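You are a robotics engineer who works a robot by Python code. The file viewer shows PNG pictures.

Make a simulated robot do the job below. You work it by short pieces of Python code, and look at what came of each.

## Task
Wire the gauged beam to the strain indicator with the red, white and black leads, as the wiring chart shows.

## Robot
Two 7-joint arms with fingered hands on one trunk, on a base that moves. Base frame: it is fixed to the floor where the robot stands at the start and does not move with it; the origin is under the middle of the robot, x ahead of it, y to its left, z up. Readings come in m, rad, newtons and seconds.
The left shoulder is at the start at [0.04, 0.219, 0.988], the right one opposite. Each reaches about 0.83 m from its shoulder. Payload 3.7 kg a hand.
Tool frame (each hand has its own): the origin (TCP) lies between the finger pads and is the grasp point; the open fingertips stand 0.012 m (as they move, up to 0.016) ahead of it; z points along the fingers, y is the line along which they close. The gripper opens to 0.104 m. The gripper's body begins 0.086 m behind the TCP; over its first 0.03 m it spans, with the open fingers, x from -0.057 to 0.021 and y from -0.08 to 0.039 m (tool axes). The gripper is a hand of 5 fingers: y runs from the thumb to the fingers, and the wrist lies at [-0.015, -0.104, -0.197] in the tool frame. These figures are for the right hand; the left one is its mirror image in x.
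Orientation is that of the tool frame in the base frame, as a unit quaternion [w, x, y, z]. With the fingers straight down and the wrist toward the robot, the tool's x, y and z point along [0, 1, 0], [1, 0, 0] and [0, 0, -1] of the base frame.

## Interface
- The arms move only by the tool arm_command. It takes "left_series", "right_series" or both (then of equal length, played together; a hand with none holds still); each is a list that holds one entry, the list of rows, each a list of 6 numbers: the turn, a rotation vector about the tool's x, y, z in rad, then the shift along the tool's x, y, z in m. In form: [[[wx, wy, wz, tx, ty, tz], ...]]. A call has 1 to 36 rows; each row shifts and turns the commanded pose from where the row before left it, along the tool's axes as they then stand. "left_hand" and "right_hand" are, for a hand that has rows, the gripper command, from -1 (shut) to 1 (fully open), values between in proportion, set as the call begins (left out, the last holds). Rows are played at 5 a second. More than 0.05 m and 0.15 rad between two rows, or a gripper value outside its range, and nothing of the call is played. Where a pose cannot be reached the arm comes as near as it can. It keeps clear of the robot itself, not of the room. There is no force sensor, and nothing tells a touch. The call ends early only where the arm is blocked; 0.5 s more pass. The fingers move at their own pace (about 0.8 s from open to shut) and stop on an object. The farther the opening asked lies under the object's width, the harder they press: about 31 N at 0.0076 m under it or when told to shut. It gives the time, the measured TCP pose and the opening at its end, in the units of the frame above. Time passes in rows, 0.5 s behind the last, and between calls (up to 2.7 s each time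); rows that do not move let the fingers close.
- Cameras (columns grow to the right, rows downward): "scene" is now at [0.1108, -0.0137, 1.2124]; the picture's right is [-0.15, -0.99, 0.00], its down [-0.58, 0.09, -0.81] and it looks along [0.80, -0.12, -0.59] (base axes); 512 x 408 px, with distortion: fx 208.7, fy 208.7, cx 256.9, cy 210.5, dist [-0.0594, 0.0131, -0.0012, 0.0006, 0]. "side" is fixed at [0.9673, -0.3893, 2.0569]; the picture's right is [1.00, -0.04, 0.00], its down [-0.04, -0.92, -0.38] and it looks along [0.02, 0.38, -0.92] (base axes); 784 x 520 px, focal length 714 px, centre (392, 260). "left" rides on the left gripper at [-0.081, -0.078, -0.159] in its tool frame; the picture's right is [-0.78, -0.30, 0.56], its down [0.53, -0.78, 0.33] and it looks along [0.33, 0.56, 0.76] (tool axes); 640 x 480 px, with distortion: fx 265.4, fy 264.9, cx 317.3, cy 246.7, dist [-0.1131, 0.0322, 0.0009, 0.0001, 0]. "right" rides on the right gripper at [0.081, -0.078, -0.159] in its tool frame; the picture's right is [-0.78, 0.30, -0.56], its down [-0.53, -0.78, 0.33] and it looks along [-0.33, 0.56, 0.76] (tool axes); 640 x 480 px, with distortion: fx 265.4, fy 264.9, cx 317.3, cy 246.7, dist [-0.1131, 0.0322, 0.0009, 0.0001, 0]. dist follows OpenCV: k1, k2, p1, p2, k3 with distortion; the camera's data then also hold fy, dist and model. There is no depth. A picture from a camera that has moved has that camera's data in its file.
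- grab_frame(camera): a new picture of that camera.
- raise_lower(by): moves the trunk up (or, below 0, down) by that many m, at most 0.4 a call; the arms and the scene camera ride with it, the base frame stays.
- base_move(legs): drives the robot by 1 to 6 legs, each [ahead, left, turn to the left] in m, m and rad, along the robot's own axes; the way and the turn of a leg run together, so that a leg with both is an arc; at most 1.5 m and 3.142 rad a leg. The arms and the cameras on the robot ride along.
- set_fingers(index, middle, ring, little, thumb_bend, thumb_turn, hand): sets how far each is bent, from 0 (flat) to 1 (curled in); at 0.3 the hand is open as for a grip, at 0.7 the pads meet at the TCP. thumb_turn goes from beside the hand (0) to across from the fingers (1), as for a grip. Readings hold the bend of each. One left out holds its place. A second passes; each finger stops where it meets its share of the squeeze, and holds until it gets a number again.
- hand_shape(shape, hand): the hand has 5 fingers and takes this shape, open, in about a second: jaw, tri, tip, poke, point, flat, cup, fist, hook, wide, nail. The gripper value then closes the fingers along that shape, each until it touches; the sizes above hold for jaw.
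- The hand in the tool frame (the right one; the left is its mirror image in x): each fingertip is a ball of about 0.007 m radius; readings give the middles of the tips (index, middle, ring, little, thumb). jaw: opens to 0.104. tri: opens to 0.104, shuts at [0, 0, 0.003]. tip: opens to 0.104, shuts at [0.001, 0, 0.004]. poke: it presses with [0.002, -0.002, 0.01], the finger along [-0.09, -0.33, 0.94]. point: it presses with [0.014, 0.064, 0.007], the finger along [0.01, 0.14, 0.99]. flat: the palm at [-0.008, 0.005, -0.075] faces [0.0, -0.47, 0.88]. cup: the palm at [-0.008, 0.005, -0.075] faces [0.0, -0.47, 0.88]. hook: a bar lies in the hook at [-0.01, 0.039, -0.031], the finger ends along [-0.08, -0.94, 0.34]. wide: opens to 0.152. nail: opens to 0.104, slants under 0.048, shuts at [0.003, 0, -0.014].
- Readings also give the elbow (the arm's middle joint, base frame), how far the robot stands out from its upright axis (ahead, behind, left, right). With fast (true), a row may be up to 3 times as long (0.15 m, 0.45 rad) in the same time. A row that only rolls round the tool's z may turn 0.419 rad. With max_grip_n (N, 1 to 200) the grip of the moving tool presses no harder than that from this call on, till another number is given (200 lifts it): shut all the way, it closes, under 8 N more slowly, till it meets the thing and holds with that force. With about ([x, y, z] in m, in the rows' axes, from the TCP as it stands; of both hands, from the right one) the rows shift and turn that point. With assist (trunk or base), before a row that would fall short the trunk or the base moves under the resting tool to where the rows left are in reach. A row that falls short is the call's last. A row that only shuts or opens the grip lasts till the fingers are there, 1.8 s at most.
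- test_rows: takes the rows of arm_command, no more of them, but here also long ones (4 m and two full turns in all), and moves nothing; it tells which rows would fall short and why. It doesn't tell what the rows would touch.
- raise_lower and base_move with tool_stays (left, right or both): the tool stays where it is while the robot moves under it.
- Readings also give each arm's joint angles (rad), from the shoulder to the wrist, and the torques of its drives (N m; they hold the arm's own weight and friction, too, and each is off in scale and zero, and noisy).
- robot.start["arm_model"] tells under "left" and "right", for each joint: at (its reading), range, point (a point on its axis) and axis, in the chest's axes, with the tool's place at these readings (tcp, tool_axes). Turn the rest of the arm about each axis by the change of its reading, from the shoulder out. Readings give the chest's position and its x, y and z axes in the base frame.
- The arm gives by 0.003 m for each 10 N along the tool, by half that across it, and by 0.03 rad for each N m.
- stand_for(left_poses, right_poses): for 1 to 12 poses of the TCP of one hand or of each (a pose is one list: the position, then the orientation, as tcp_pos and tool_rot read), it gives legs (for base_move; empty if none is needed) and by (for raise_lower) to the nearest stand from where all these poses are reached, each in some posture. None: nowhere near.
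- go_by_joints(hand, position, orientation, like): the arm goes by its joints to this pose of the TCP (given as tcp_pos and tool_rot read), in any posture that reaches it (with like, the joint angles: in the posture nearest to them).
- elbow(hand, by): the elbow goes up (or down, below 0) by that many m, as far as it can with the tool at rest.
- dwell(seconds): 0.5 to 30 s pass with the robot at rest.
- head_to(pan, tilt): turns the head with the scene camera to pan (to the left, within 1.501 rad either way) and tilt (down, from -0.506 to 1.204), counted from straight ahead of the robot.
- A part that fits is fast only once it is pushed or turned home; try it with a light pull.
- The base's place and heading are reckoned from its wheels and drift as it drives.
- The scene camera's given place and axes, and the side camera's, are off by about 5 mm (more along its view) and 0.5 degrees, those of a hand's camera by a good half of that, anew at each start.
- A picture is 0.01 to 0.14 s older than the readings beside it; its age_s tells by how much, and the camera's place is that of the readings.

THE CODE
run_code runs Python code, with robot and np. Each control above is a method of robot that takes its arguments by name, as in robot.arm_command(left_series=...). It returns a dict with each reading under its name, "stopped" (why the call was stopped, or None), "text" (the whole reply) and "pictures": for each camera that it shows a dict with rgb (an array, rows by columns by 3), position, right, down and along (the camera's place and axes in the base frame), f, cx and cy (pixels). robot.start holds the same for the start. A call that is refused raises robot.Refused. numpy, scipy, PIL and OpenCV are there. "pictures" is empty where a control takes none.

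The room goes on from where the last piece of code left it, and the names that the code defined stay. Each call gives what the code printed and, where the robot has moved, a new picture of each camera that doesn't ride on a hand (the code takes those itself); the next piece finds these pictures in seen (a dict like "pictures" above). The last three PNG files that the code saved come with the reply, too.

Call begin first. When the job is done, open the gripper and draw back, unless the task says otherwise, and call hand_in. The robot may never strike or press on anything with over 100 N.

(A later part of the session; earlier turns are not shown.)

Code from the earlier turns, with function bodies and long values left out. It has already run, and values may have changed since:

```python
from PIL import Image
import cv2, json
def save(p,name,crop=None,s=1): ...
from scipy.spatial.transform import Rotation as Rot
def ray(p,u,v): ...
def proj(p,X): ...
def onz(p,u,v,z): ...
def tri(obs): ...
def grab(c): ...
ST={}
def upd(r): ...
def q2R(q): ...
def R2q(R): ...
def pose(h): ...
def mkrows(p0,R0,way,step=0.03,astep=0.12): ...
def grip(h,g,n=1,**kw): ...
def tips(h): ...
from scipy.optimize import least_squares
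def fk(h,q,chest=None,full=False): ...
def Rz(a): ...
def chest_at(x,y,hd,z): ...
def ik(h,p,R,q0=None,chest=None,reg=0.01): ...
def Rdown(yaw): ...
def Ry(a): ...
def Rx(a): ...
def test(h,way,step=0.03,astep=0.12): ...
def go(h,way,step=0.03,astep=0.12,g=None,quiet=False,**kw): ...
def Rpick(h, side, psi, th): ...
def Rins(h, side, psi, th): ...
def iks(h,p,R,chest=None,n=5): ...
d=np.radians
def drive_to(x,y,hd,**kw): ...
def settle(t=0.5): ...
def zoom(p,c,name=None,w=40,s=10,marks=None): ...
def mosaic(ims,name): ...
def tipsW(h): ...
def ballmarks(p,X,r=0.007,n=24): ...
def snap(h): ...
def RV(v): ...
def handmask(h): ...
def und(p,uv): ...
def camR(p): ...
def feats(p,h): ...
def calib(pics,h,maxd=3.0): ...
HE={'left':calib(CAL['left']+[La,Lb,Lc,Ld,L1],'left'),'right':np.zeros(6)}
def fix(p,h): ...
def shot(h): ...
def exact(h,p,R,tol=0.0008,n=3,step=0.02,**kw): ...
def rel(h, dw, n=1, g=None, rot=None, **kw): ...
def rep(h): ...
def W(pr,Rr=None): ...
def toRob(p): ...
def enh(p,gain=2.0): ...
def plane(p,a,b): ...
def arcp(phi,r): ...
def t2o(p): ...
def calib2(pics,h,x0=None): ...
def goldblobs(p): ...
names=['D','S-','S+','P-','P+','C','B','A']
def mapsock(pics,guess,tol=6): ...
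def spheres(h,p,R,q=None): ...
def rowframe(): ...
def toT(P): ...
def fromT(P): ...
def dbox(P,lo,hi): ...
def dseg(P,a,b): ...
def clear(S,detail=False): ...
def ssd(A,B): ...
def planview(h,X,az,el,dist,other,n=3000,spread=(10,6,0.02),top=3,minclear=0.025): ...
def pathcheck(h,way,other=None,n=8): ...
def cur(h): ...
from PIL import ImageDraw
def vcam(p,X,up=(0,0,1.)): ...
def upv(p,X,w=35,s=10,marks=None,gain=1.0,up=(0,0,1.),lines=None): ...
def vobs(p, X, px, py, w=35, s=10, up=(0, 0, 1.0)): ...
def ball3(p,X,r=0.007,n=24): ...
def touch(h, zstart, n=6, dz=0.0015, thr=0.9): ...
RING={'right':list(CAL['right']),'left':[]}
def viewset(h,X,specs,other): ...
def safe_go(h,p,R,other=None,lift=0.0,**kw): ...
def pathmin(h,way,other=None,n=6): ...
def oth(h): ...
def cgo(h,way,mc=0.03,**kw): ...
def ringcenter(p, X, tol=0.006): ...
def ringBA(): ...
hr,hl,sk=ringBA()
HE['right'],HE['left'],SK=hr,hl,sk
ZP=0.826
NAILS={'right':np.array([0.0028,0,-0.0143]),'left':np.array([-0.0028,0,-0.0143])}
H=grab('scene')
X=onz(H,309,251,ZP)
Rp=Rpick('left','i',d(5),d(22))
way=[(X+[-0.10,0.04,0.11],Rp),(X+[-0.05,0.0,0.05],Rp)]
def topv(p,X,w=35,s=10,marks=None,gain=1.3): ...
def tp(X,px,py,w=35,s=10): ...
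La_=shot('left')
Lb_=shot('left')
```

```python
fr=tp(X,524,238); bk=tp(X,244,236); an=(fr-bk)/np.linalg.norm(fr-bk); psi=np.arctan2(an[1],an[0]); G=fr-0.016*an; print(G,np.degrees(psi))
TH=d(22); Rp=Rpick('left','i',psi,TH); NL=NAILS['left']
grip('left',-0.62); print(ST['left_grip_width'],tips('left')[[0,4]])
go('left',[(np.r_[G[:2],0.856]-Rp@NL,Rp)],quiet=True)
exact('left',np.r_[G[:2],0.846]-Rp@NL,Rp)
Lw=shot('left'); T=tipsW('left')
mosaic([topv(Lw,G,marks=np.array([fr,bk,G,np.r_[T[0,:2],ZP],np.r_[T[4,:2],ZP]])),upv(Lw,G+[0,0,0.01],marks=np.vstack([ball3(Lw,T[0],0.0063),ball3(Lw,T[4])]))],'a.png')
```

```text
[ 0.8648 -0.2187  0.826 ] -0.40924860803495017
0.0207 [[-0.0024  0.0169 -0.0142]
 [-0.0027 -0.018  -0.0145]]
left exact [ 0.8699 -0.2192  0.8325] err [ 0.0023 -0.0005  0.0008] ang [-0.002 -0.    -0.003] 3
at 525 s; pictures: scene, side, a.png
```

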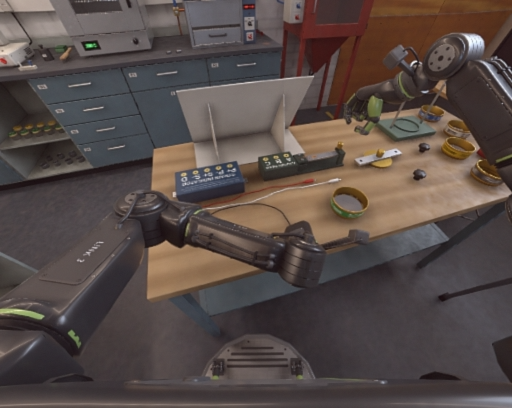

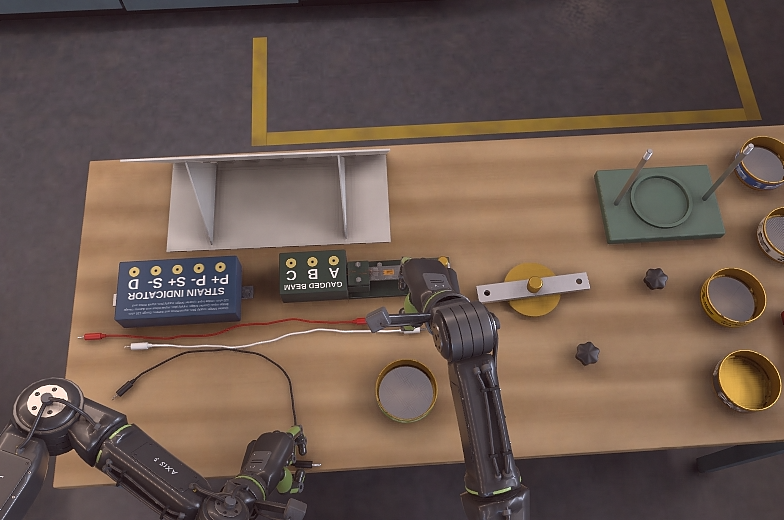

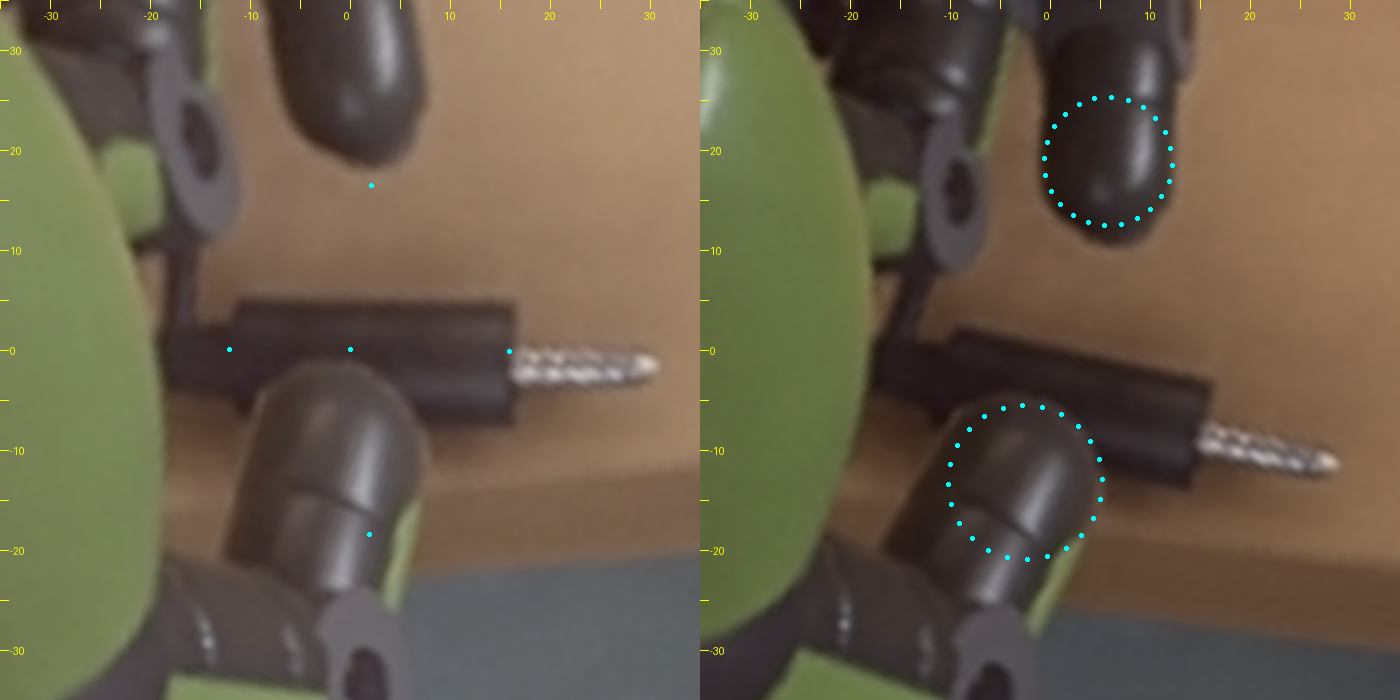

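```python
rel('left',[-0.0012,0,-0.0125],n=3); rep('left')
touch('left',0,n=4,thr=0.8)
Lw=shot('left'); im0=zoom(enh(Lw,1.3),(325,292),w=40,s=6)
rep('left')
im0.save('a.png')
```

```text
[ 0.8683 -0.2202  0.8197] idx [ 0.8654 -0.2033  0.8338] thb [ 0.8652 -0.2382  0.8342] w 0.0204 tq [13.23, -1.88, 6.39, 1.36, -1.02, -0.06, 0.11]
  z 0.8337 tq [13.11, -1.59, 5.98, 1.44, -1.03, -0.04, 0.23]
  z 0.8306 tq [13.25, -2.36, 6.98, 1.66, -1.06, -0.17, 0.2]
  z 0.8299 tq [13.13, -2.86, 6.2, 1.11, -0.94, -0.04, 0.15]
  z 0.8293 tq [13.03, -1.67, 6.23, 1.31, -1.0, -0.04, 0.26]
[ 0.8691 -0.2195  0.815 ] idx [ 0.8661 -0.2025  0.829 ] thb [ 0.866  -0.2374  0.8295] w 0.0204 tq [13.03, -1.67, 6.23, 1.31, -1.0, -0.04, 0.26]
at 528 s; pictures: scene, side, a.png
```

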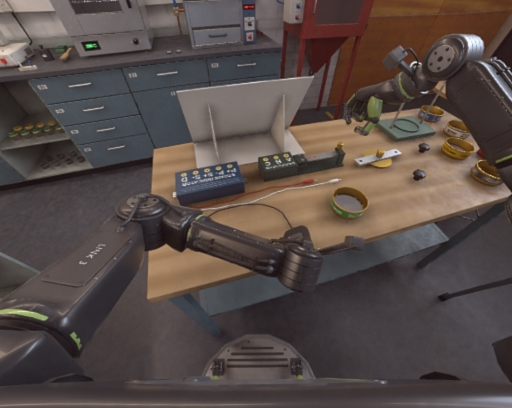

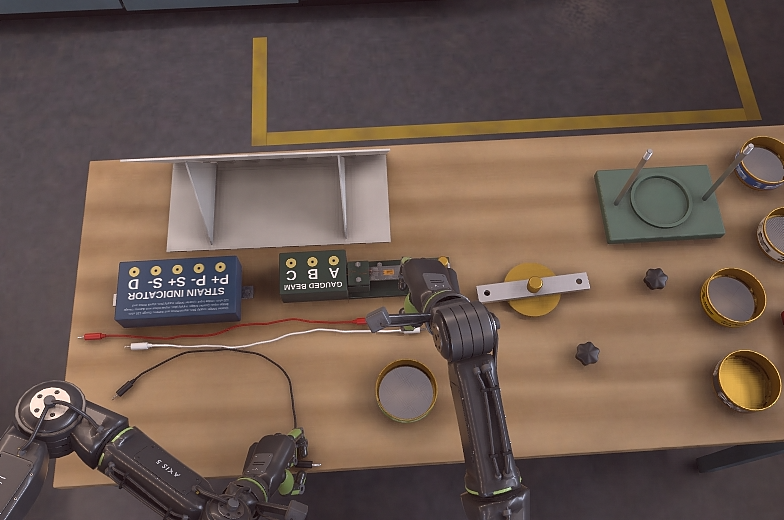

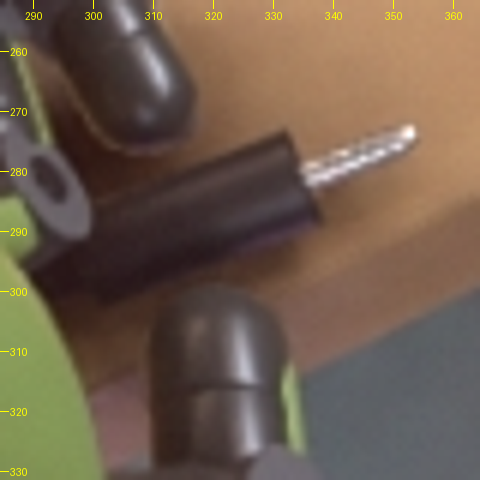

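```python
rel('left',[0,0,-0.0004])
grip('left',-1,n=6,max_grip_n=5); rep('left'); A=[shot('left')]
rel('left',[0,0.004,0.008],n=2); rep('left'); A.append(shot('left'))
mosaic([zoom(enh(p,1.3),(325,292),w=40,s=6) for p in A],'a.png')
```

```text
[ 0.8685 -0.2178  0.8133] idx [ 0.8677 -0.2085  0.8276] thb [ 0.8654 -0.2297  0.8277] w 0.0062 tq [13.11, -2.01, 6.4, 1.41, -0.74, -0.07, 0.14]
[ 0.869  -0.2138  0.8214] idx [ 0.8681 -0.2044  0.8356] thb [ 0.8659 -0.2257  0.8359] w 0.0061 tq [14.13, -1.64, 6.86, 1.0, -0.89, -0.08, 0.1]
at 531 s; pictures: scene, side, a.png
```

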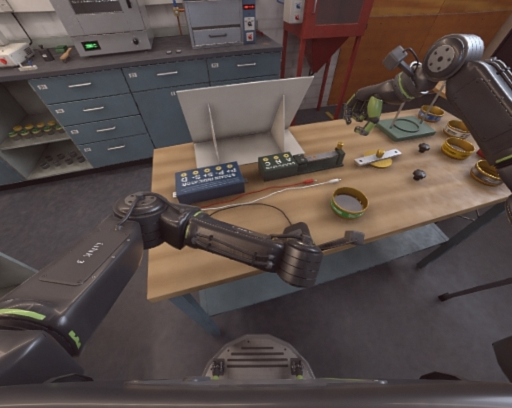

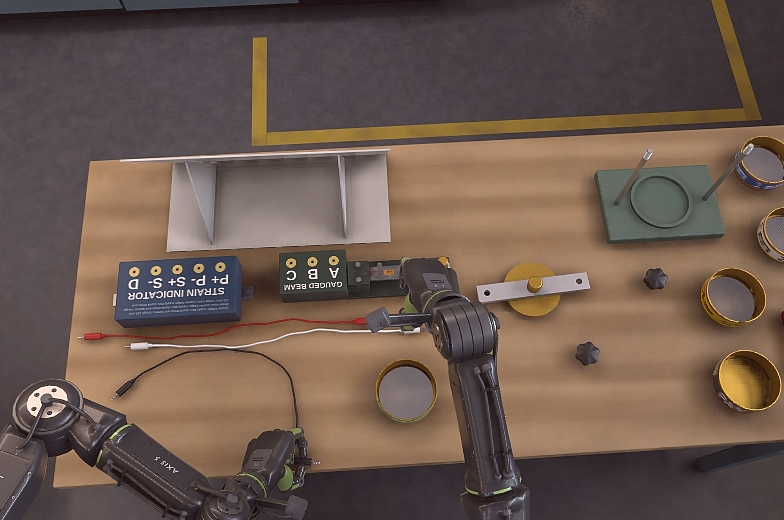

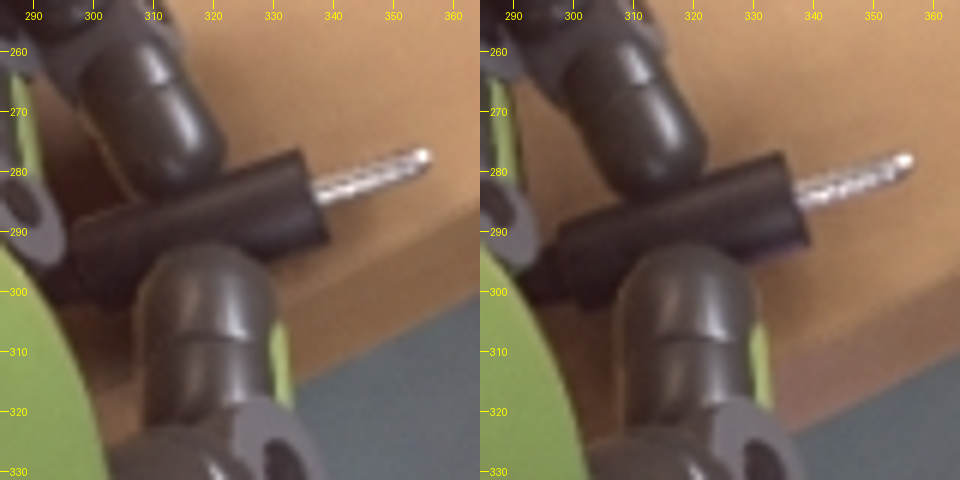

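```python
p,R=pose('left')
go('left',[(p+[0.0,0.05,0.02],R),(np.array([0.87,-0.07,0.87]),R)],step=0.012); rep('left')
Lw=shot('left'); zoom(enh(Lw,1.3),(325,292),'a.png',w=40,s=6)
for pz in (100,115,130):
    Ri=Rins('left','i',d(pz),TH); pi_=SK['C']+[0,0,0.016]-Ri@NL; q,e=ik('left',pi_,Ri); SL=spheres('left',pi_,Ri,q); print(pz,q.round(2),round(e,4),clear(SL,True))
Ri=Rins('left','i',d(115),TH); pi_=SK['C']+[0,0,0.016]-Ri@NL; q,e=ik('left',pi_,Ri); SL=np.vstack([spheres('left',pi_,Ri,q),spheres('left',pi_+[0,0,0.04],Ri,q)])
V=planview('right',SK['C']+[0,0,0.01],-15,25,0.2,SL,n=6000,spread=(15,8,0.03))
```

```text
left at [ 0.8691 -0.0716  0.8734] err [-0.0009 -0.0016  0.0034] 0.0 q [1.342, 0.141, -1.545, 1.63, 0.644, -1.333, 1.881] elbow [0.4845, -0.1678, 1.0543]
[ 0.8691 -0.0716  0.8734] idx [ 0.8682 -0.0622  0.8876] thb [ 0.866  -0.0835  0.8879] w 0.0061 tq [17.39, -0.64, 6.96, 0.86, -0.99, 0.12, 0.2]
100 [ 1.67 -0.04 -2.36  1.14  0.13 -0.66  0.93] 0.0002 {'beam': (0.008, 0), 'table': (0.014, 14), 'ind': (0.048, 9), 'brace': (0.102, 2)}
115 [ 1.58 -0.13 -2.25  1.01  0.37 -0.89  0.71] 0.0003 {'beam': (0.008, 0), 'table': (0.014, 14), 'ind': (0.051, 8), 'brace': (0.095, 2)}
130 [ 1.46 -0.28 -2.1   0.7   0.46 -1.07  0.54] 0.0005 {'beam': (0.008, 0), 'table': (0.014, 14), 'ind': (0.057, 8), 'sieve': (0.074, 14)}
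7.8 (-34, 24, 0.212, 159, 89) [0.9403 0.2049 0.9737] [ 1.31  0.17 -0.49  0.33  1.8  -0.86 -2.28] {'brace': (0.04, 0), 'chart': (0.053, 7), 'sieve': (0.075, 14), 'beam': (0.089, 14)} 0.045
8.5 (-42, 31, 0.167, 80, 149) [0.8923 0.2176 0.9814] [ 1.49  0.16 -1.97  0.33  0.46  0.67  0.57] {'brace': (0.035, 8), 'chart': (0.037, 7), 'beam': (0.078, 14), 'sieve': (0.086, 14)} 0.027
8.6 (-34, 25, 0.241, 260, 100) [0.9521 0.1881 0.9543] [ 1.34  0.23 -0.75  0.47  1.63 -0.9  -2.1 ] {'brace': (0.049, 0), 'chart': (0.07, 7), 'beam': (0.083, 8), 'knob': (0.092, 8)} 0.028
at 534 s; pictures: scene, side, a.png
```

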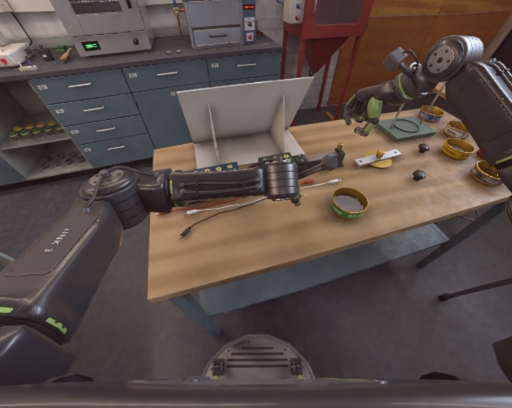

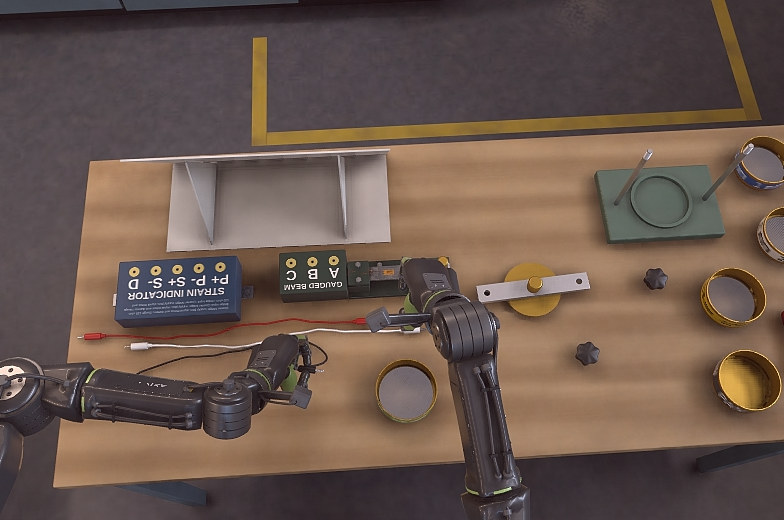

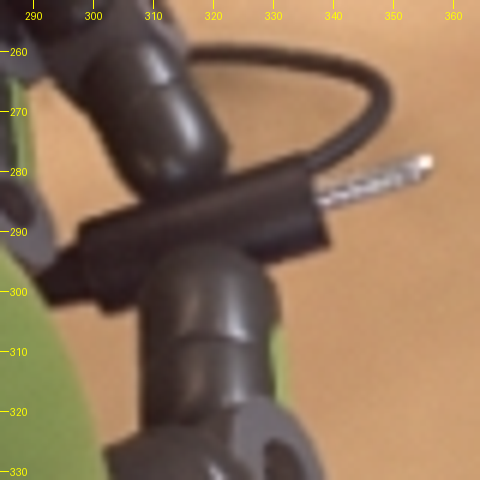

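```python
Ri=Rins('left','i',d(105),TH); pi_=SK['C']+[0,0,0.016]-Ri@NL; q,e=ik('left',pi_,Ri); SL=np.vstack([spheres('left',pi_,Ri,q),spheres('left',pi_+[0,0,0.04],Ri,q)])
V=planview('right',SK['C']+[0,0,0.01],-42,30,0.23,SL,n=8000,spread=(10,8,0.03),minclear=0.045,top=4)
def aboutpinch(h,P0,R0,P1,R1,n=6):
    rv=Rot.from_matrix(R0.T@R1).as_rotvec(); out=[]
    for t in np.linspace(0,1,n+1)[1:]:
        R=R0@RV(rv*t); out.append((np.array(P0)+(np.array(P1)-P0)*t-R@NAILS[h],R))
    return out
def pinch(h):
    p,R=pose(h); return p+R@NAILS[h]
P0=pinch('left'); Pm=np.array([0.84,0.0,0.935])
wayL=aboutpinch('left',P0,pose('left')[1],P0+[0,0.02,0.04],pose('left')[1],1)+aboutpinch('left',P0+[0,0.02,0.04],pose('left')[1],Pm,Ri)+[(SK['C']+[0,0,0.05]-Ri@NL,Ri)]
pathcheck('left',wayL,oth('left'),n=2)
```

```text
3.6 (-45, 31, 0.218, 84, 231) [0.9411 0.1847 0.9633] [ 1.14  0.24 -0.43  0.6   1.78 -0.73 -1.56] {'brace': (0.052, 0), 'beam': (0.064, 8), 'chart': (0.072, 7), 'knob': (0.088, 12)} 0.073
3.6 (-43, 29, 0.264, 188, 311) [0.9264 0.1377 0.9467] [ 1.13  0.25 -0.34  0.45  1.96 -1.02 -1.31] {'beam': (0.045, 8), 'knob': (0.053, 12), 'sieve': (0.068, 16), 'lid': (0.081, 13)} 0.046
3.7 (-47, 29, 0.252, 138, 273) [0.9482 0.1493 0.95  ] [ 1.02  0.32 -0.4   0.77  1.81 -0.78 -1.23] {'beam': (0.05, 8), 'sieve': (0.072, 18), 'knob': (0.073, 12), 'brace': (0.08, 2)} 0.068
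3.9 (-43, 37, 0.245, 151, 344) [0.9256 0.1662 0.9536] [ 1.14  0.22 -0.38  0.49  1.89 -0.83 -1.13] {'beam': (0.055, 8), 'brace': (0.057, 2), 'knob': (0.062, 12), 'sieve': (0.08, 18)} 0.049
path left clear {'beam': (0.042, 0), 'table': (0.048, 14), 'ind': (0.067, 8), 'brace': (0.107, 2)} other 0.096 ikerr 0.0001 qend [ 1.68 -0.01 -2.23  1.17  0.28 -0.76  0.71]
at 534 s; pictures: none, as the robot has not moved
```

```python
go('left',wayL[:-1],step=0.015,astep=0.08); rep('left')
Lw=shot('left'); im0=zoom(enh(Lw,1.3),(325,292),w=40,s=6)
if ST['left_grip_width']>0.003:
    go('left',wayL[-1:],step=0.012); rep('left')
    pv,Rv=V[2]; print(cgo('right',[(pv+[0.03,-0.05,0.04],Rv),(pv,Rv)]), clear(cur('right'),True))
    settle()
Lw=shot('left');Rv_=shot('right'); save(Rv_,'r.png',s=1.5); save(Lw,'l.png',s=1.5)
Xc=SK['C']+[0,0,0.03]
mosaic([upv(p,Xc,w=45,s=8,gain=1.4,marks=SK['C']) for p in (Lw,Rv_)],'a.png')
```

```text
left at [0.8363 0.014  0.9314] err [ 0.      0.0002 -0.0008] 0.002 q [1.695, 0.033, -2.056, 1.63, 0.264, -1.203, 0.653] elbow [0.5194, -0.1643, 1.1526]
[0.8363 0.014  0.9314] idx [0.849  0.0026 0.9323] thb [ 0.8284 -0.003   0.9344] w 0.0061 tq [18.62, 1.01, 6.73, -2.24, -1.06, -0.34, 0.21]
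left at [0.8229 0.1373 0.9155] err [ 0.0018 -0.     -0.001 ] 0.002 q [1.566, 0.056, -2.009, 1.173, 0.208, -0.798, 0.515] elbow [0.514, -0.1616, 1.1173]
[0.8229 0.1373 0.9155] idx [0.8356 0.1259 0.9164] thb [0.815  0.1203 0.9185] w 0.0061 tq [21.55, 0.58, 6.48, -1.28, -0.71, -0.19, 0.22]
right at [0.9478 0.1499 0.9512] err [-0.0004  0.0006  0.0012] 0.006 q [1.03, 0.358, -0.504, 0.782, 1.909, -0.73, -1.241] elbow [1.0338, -0.3127, 0.988]
True {'beam': (0.051, 8), 'knob': (0.073, 12), 'sieve': (0.075, 18), 'brace': (0.08, 2)}
at 548 s; pictures: scene, side, r.png, l.png, a.png
```

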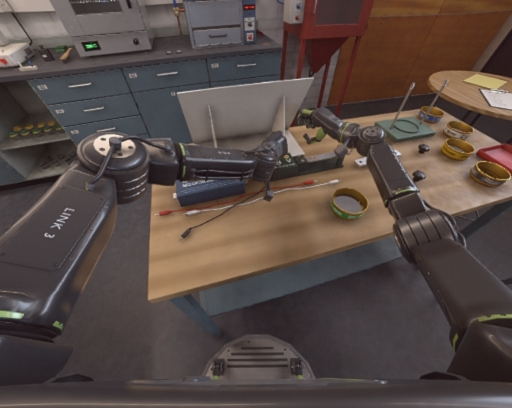

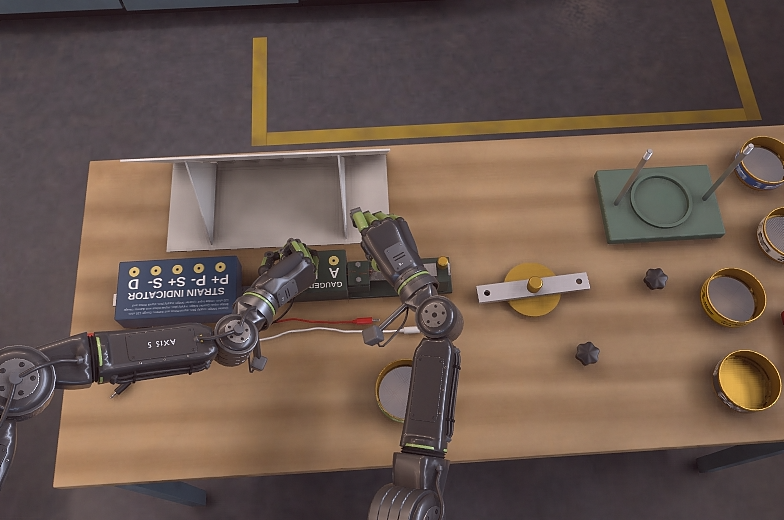

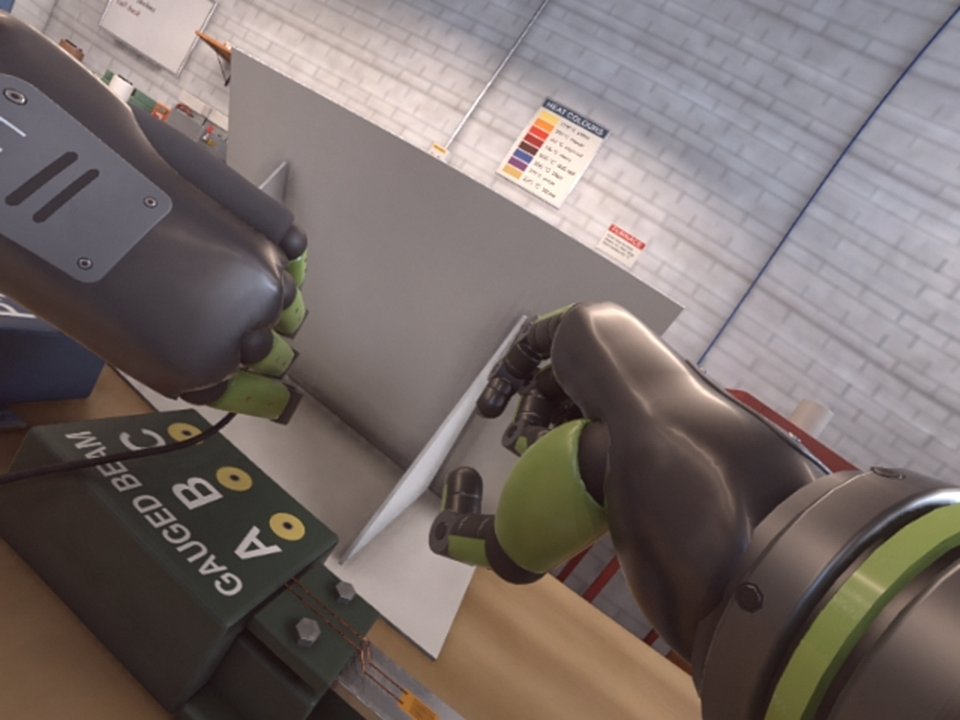

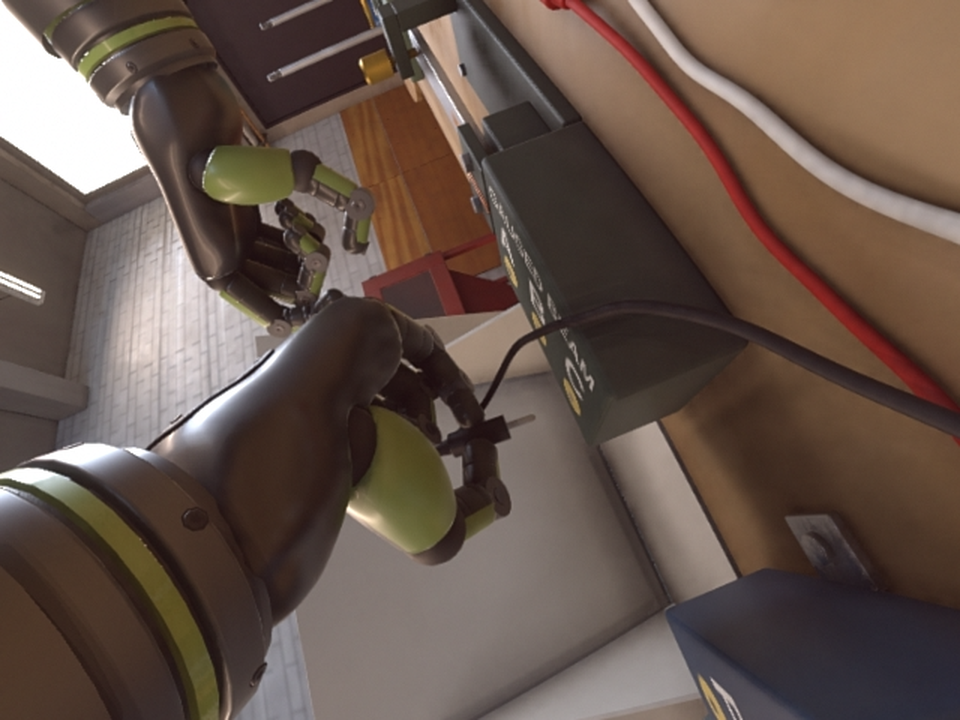

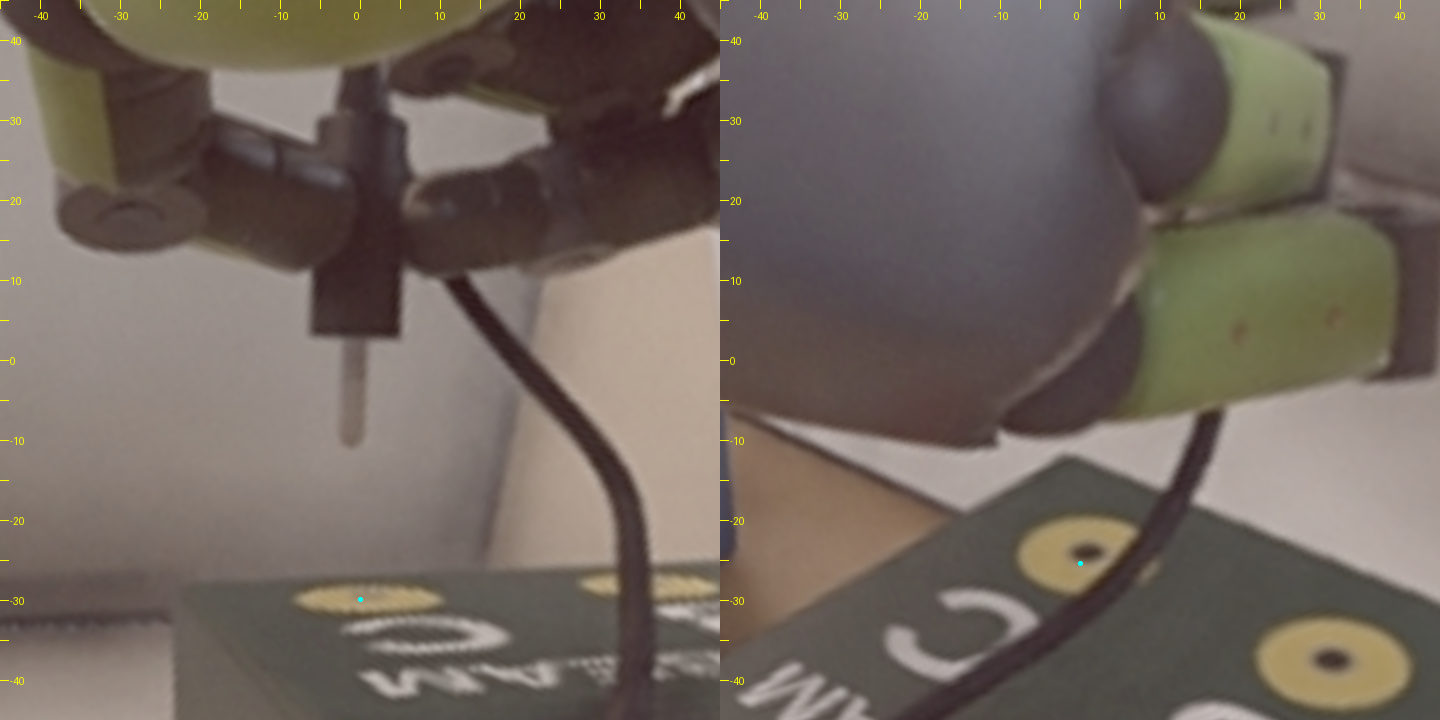

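```python
V=planview('right',SK['C']+[0,0,0.01],-25,13,0.21,SL,n=12000,spread=(14,3,0.03),minclear=0.02,top=5)
```

```text
3.1 (-43, 13, 0.171, 125, 91) [0.9583 0.2042 0.9132] [ 1.08  0.18 -0.39  0.5   1.9  -0.57 -1.99] {'brace': (0.022, 2), 'beam': (0.026, 8), 'sieve': (0.036, 14), 'knob': (0.05, 12)} 0.052
3.9 (-41, 15, 0.178, 188, 72) [0.9526 0.2046 0.9185] [ 1.14  0.21 -0.59  0.55  1.74 -0.57 -1.92] {'brace': (0.02, 0), 'beam': (0.037, 8), 'sieve': (0.042, 14), 'knob': (0.073, 12)} 0.048
4.3 (-40, 14, 0.203, 167, 76) [0.9631 0.1905 0.948 ] [ 1.05  0.28 -0.49  0.72  1.8  -0.61 -2.04] {'sieve': (0.036, 14), 'brace': (0.047, 0), 'beam': (0.056, 8), 'table': (0.075, 14)} 0.053
4.4 (-33, 13, 0.223, 139, 127) [0.9339 0.1753 0.9946] [ 1.2   0.2  -0.31  0.37  2.04 -1.08 -2.62] {'sieve': (0.037, 14), 'beam': (0.072, 14), 'table': (0.073, 14), 'brace': (0.074, 1)} 0.043
4.6 (-37, 16, 0.213, 133, 146) [0.9325 0.1831 0.977 ] [ 1.19  0.2  -0.34  0.4   2.01 -0.97 -2.4 ] {'sieve': (0.042, 14), 'brace': (0.063, 1), 'knob': (0.074, 13), 'chart': (0.078, 7)} 0.045
at 548 s; pictures: none, as the robot has not moved
```

```python
pv,Rv=V[2]; print(cgo('right',[(pv,Rv)],mc=0.028,step=0.015,astep=0.08), clear(cur('right'),True)); settle()
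Lw=shot('left');Rv_=shot('right'); save(Rv_,'r.png',s=1.5)
Xc=SK['C']+[0,0,0.025]
mosaic([upv(p,Xc,gain=1.5,marks=SK['C']) for p in (Lw,Rv_)],'a.png')
```

```text
right at [0.9622 0.1914 0.9461] err [-0.0009  0.0009 -0.0019] 0.005 q [1.054, 0.284, -0.499, 0.742, 1.796, -0.611, -2.025] elbow [1.0094, -0.3023, 0.9878]
True {'sieve': (0.034, 14), 'brace': (0.046, 0), 'beam': (0.054, 8), 'table': (0.073, 14)}
at 551 s; pictures: scene, side, r.png, a.png
```

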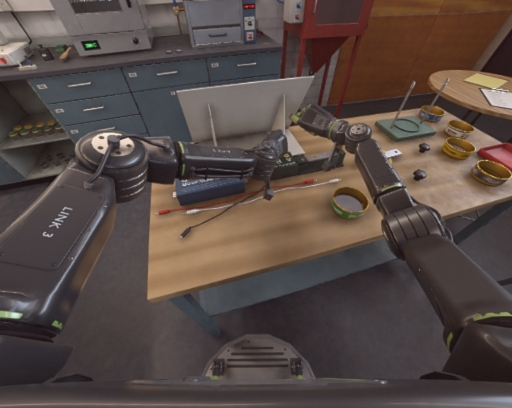

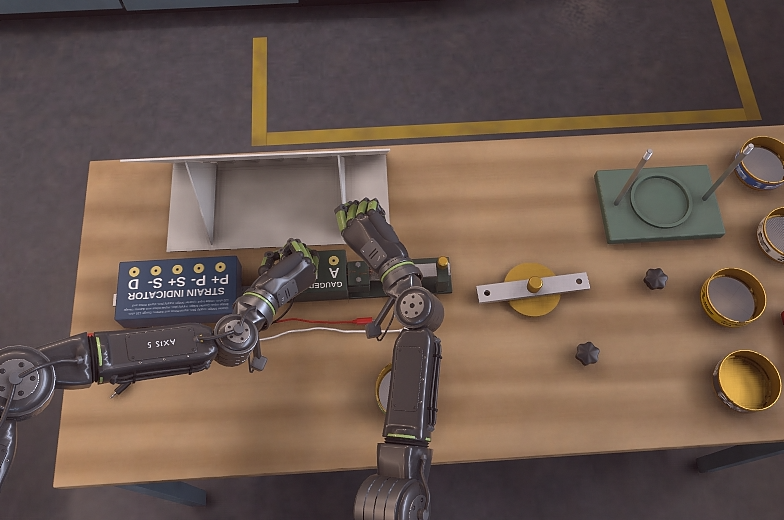

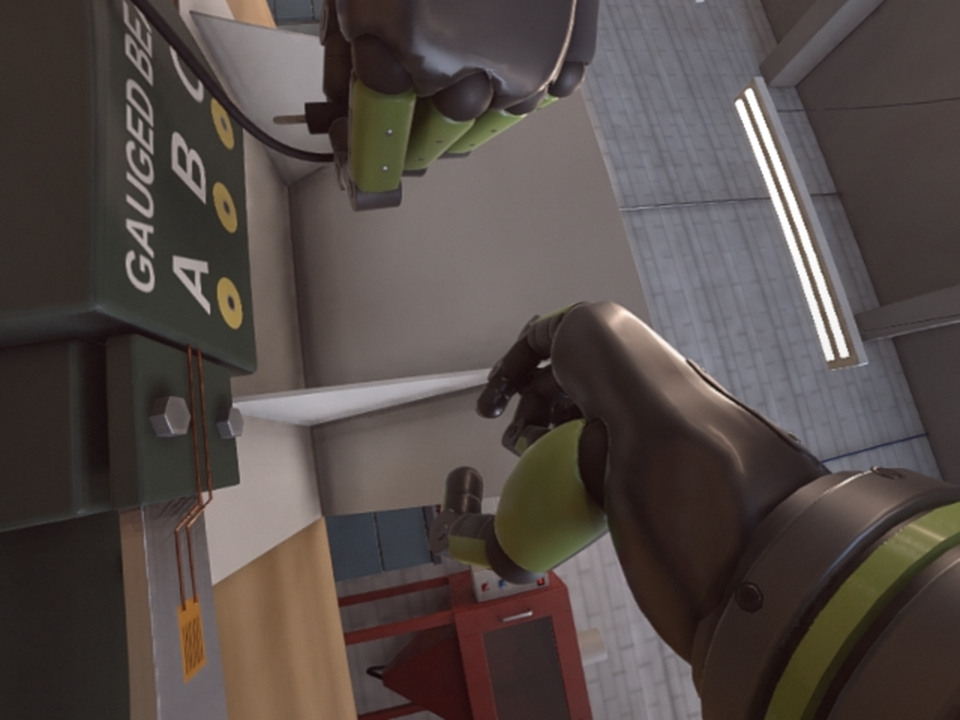

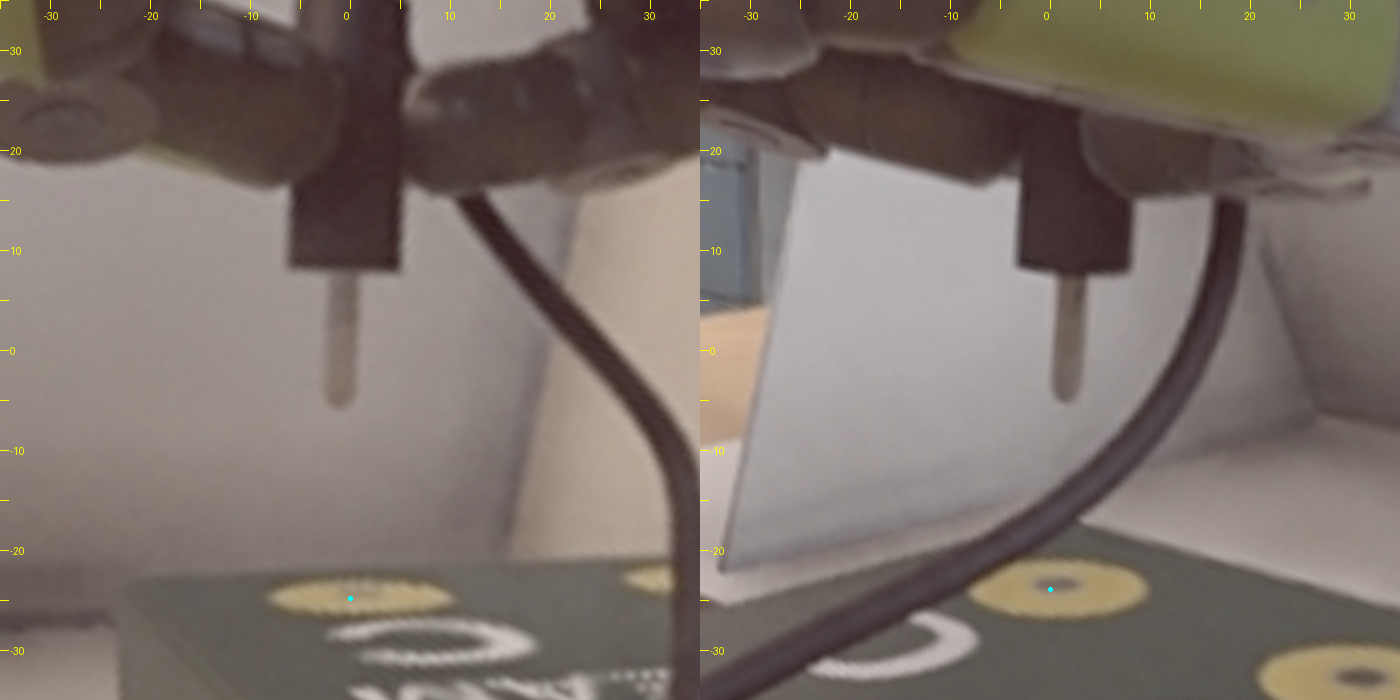

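```python
def measure(P,Xc,tipc,upc,sockc,w=35,s=10):
    T,e1=tri([vobs(p,Xc,*c,w=w,s=s) for p,c in zip(P,tipc)])
    ns=[]
    for p,a,b in zip(P,tipc,upc):
        o,w1=ray(*vobs(p,Xc,*a,w=w,s=s));o,w2=ray(*vobs(p,Xc,*b,w=w,s=s)); ns.append(np.cross(w1,w2))
    ax=np.cross(ns[0],ns[1]); ax/=np.linalg.norm(ax); ax*=np.sign(ax[2])
    S,e2=tri([vobs(p,Xc,*c,w=w,s=s) for p,c in zip(P,sockc)])
    print('tip',T,e1,'sock',S,e2,'tip-sock mm',(T-S)*1000,'axis',ax,'tilt deg',np.degrees(np.arccos(ax[2])))
    return T,ax,S
def relpose(h,dw,rv=(0,0,0),about=None,n=None,**kw):
    # shift by dw and turn by rv (base axes) about a point, from the commanded pose
    p,R=pose(h); c=p if about is None else np.array(about); Q=RV(rv)
    p1=c+Q@(p-c)+np.array(dw)
    return go(h,[(p1,Q@R)],step=0.006 if n is None else np.linalg.norm(p1-p)/n+1e-9,astep=0.04,quiet=True,**kw)
def both(Xc,name='a.png',w=35,s=10,gain=1.5,marks=None,order=('left','right')):
    P=[shot(order[0]),shot(order[1])]; mosaic([upv(p,Xc,w=w,s=s,gain=gain,marks=marks) for p in P],name); return P
T,ax,S=measure([Lw,Rv_],Xc,[(339,409),(366,404)],[(344,270),(373.5,270)],[(361,597),(358,587)])
rv=np.cross(ax,[0,0,1.])
relpose('left',S+[0,0,0.005]-T,rv,T); settle()
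Xc=SK['C']+[0,0,0.015]
P=both(Xc,w=25,s=14)
```

```text
tip [0.8241 0.1262 0.8882] [0.0, 0.0] sock [0.8259 0.1237 0.8696] [0.0002, 0.0002] tip-sock mm [-1.768   2.5299 18.6304] axis [0.0423 0.0336 0.9985] tilt deg 3.0949968511406647
at 553 s; pictures: scene, side, a.png
```

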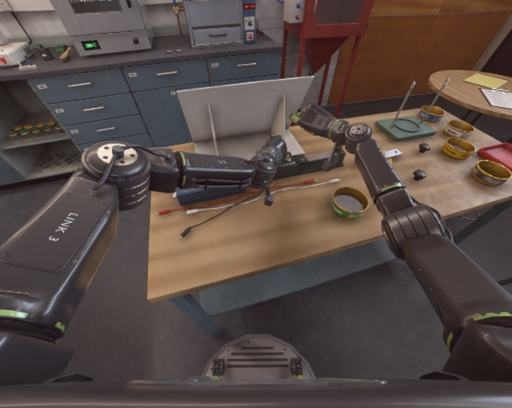

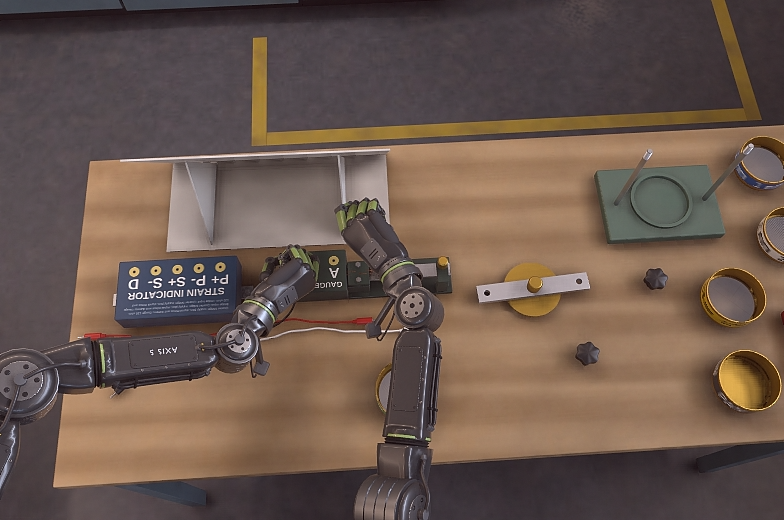

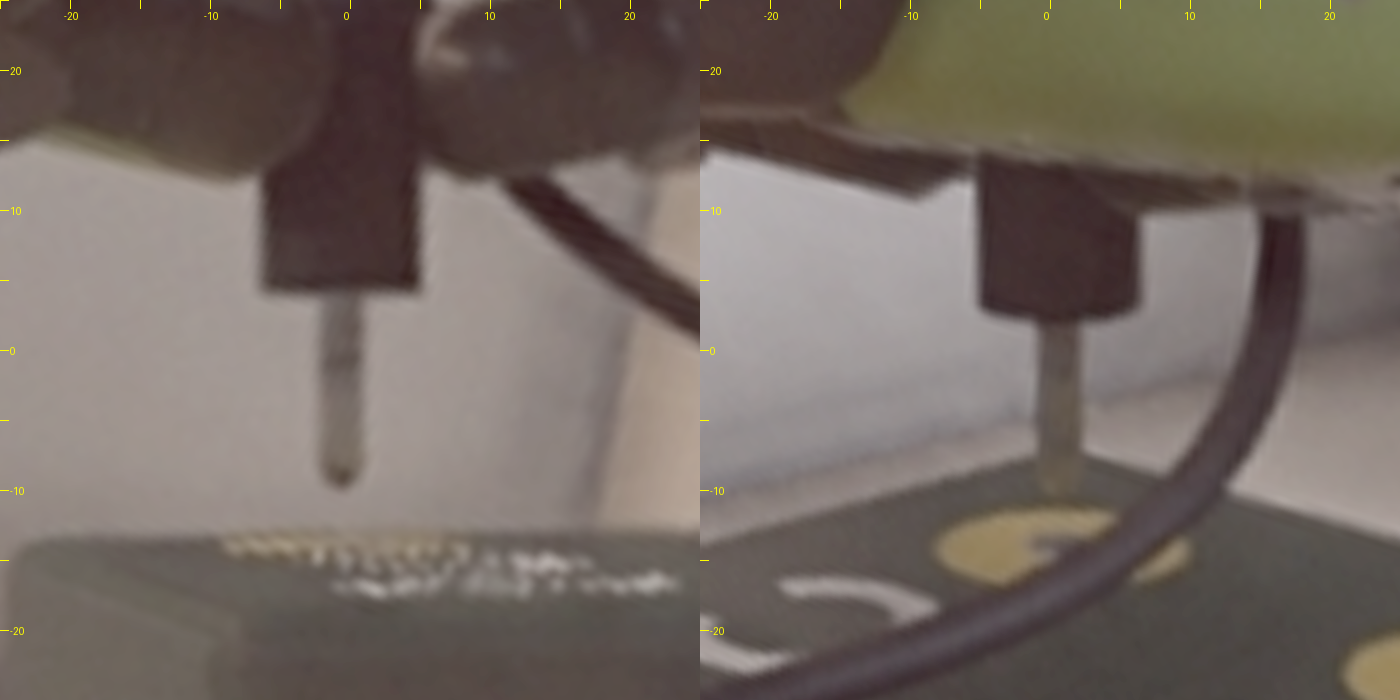

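```python
def lateral(P,Xc,dl,dr):
    # horizontal shift that appears as dl, dr mm to the right in the two views
    A_=np.array([vcam(p,Xc)[2][:2] for p in P]); return np.r_[np.linalg.solve(A_,np.array([dl,dr])/1000),0]
dv=lateral(P,Xc,0.35,0.4); print(dv)
rel('left',dv+[0,0,-0.002]); rep('left')
rel('left',[0,0,-0.0065],n=3); rep('left')
P=both(Xc,w=25,s=14); print(clear(cur('left'),True))
```

```text
[0.0004 0.0002 0.    ]
[0.8226 0.1333 0.8998] idx [0.8352 0.1219 0.9009] thb [0.8146 0.1162 0.9019] w 0.0061 tq [19.89, -0.91, 6.45, -1.56, -0.91, -0.28, 0.27]
[0.8226 0.1347 0.8944] idx [0.8352 0.1233 0.8955] thb [0.8146 0.1176 0.8965] w 0.0062 tq [18.71, -0.2, 5.78, -1.45, -0.52, -0.23, 0.28]
{'table': (0.017, 14), 'beam': (0.019, 1), 'ind': (0.053, 8), 'brace': (0.104, 2)}
at 554 s; pictures: scene, side, a.png
```

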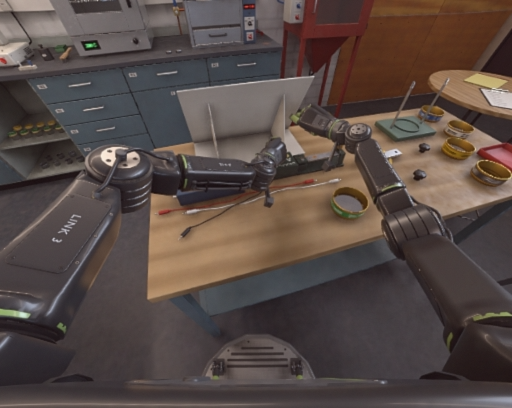

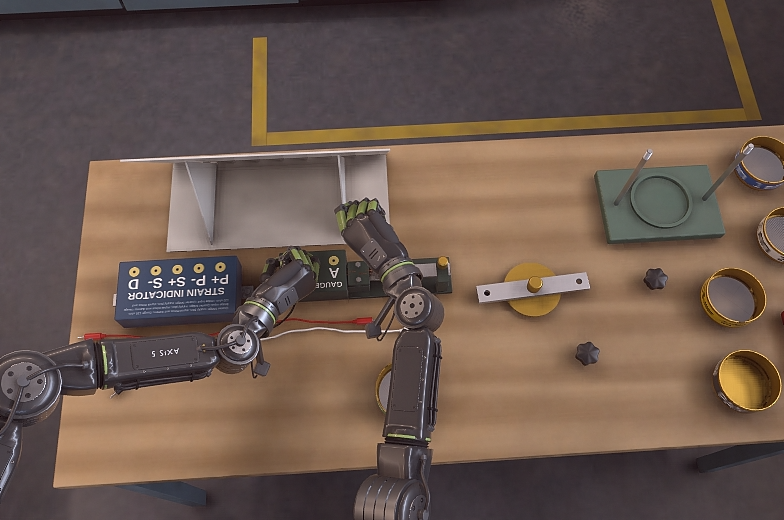

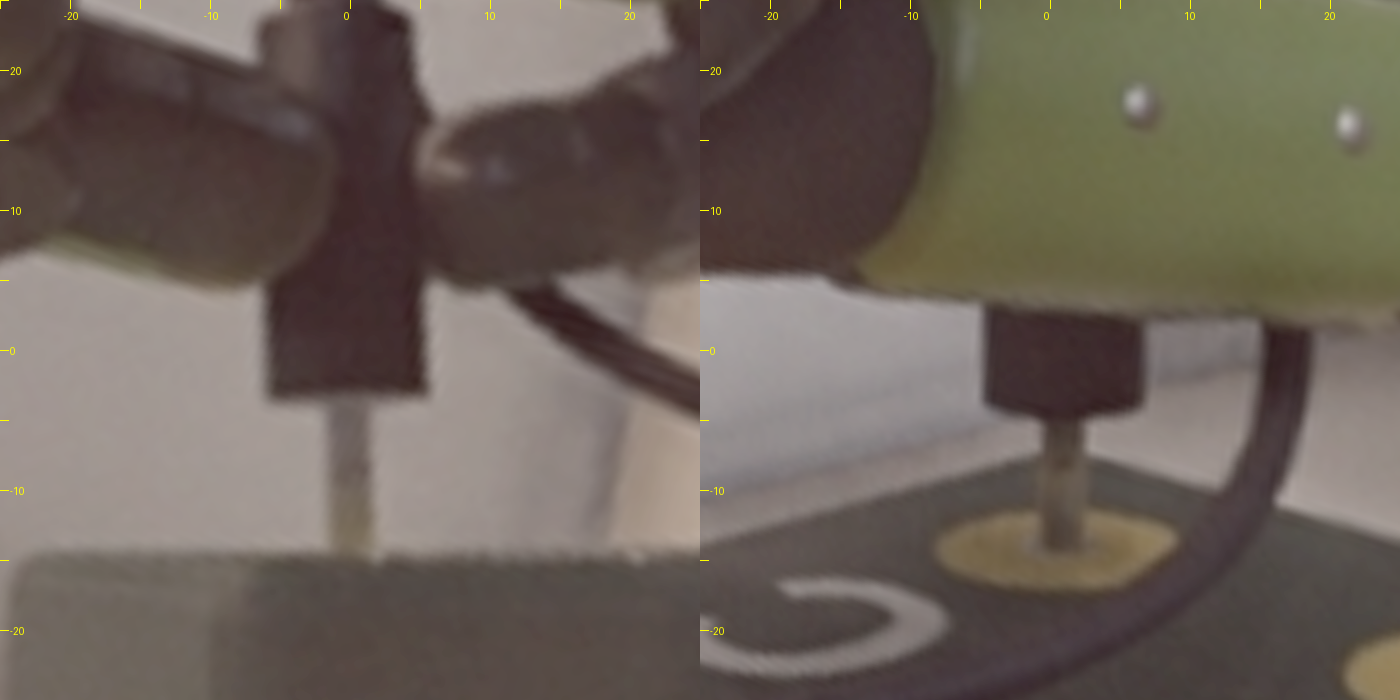

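```python
ims=[];ims2=[]
for i in range(3):
    rel('left',[0,0,-0.003],n=2); rep('left')
    ims.append(upv(shot('left'),Xc,w=22,s=10,gain=1.5)); ims2.append(upv(shot('right'),Xc,w=22,s=10,gain=1.5))
mosaic(ims,'a.png');mosaic(ims2,'b.png'); print(clear(cur('left'),True))
```

```text
[0.8232 0.1347 0.8896] idx [0.8358 0.1233 0.8907] thb [0.8147 0.1158 0.8917] w 0.0062 tq [18.02, -0.18, 4.97, -1.15, -0.25, -0.22, 0.27]
[0.8235 0.1345 0.8888] idx [0.8361 0.123  0.8899] thb [0.8149 0.1156 0.8908] w 0.0062 tq [17.33, -0.94, 5.55, -1.51, -0.32, -0.15, 0.37]
[0.8229 0.1342 0.886 ] idx [0.8351 0.1235 0.8879] thb [0.8145 0.1155 0.889 ] w 0.0061 tq [16.47, -0.08, 4.69, -1.49, -0.05, -0.12, 0.34]
{'table': (0.009, 14), 'beam': (0.01, 1), 'ind': (0.05, 8), 'brace': (0.102, 2)}
at 556 s; pictures: scene, side, a.png, b.png
```

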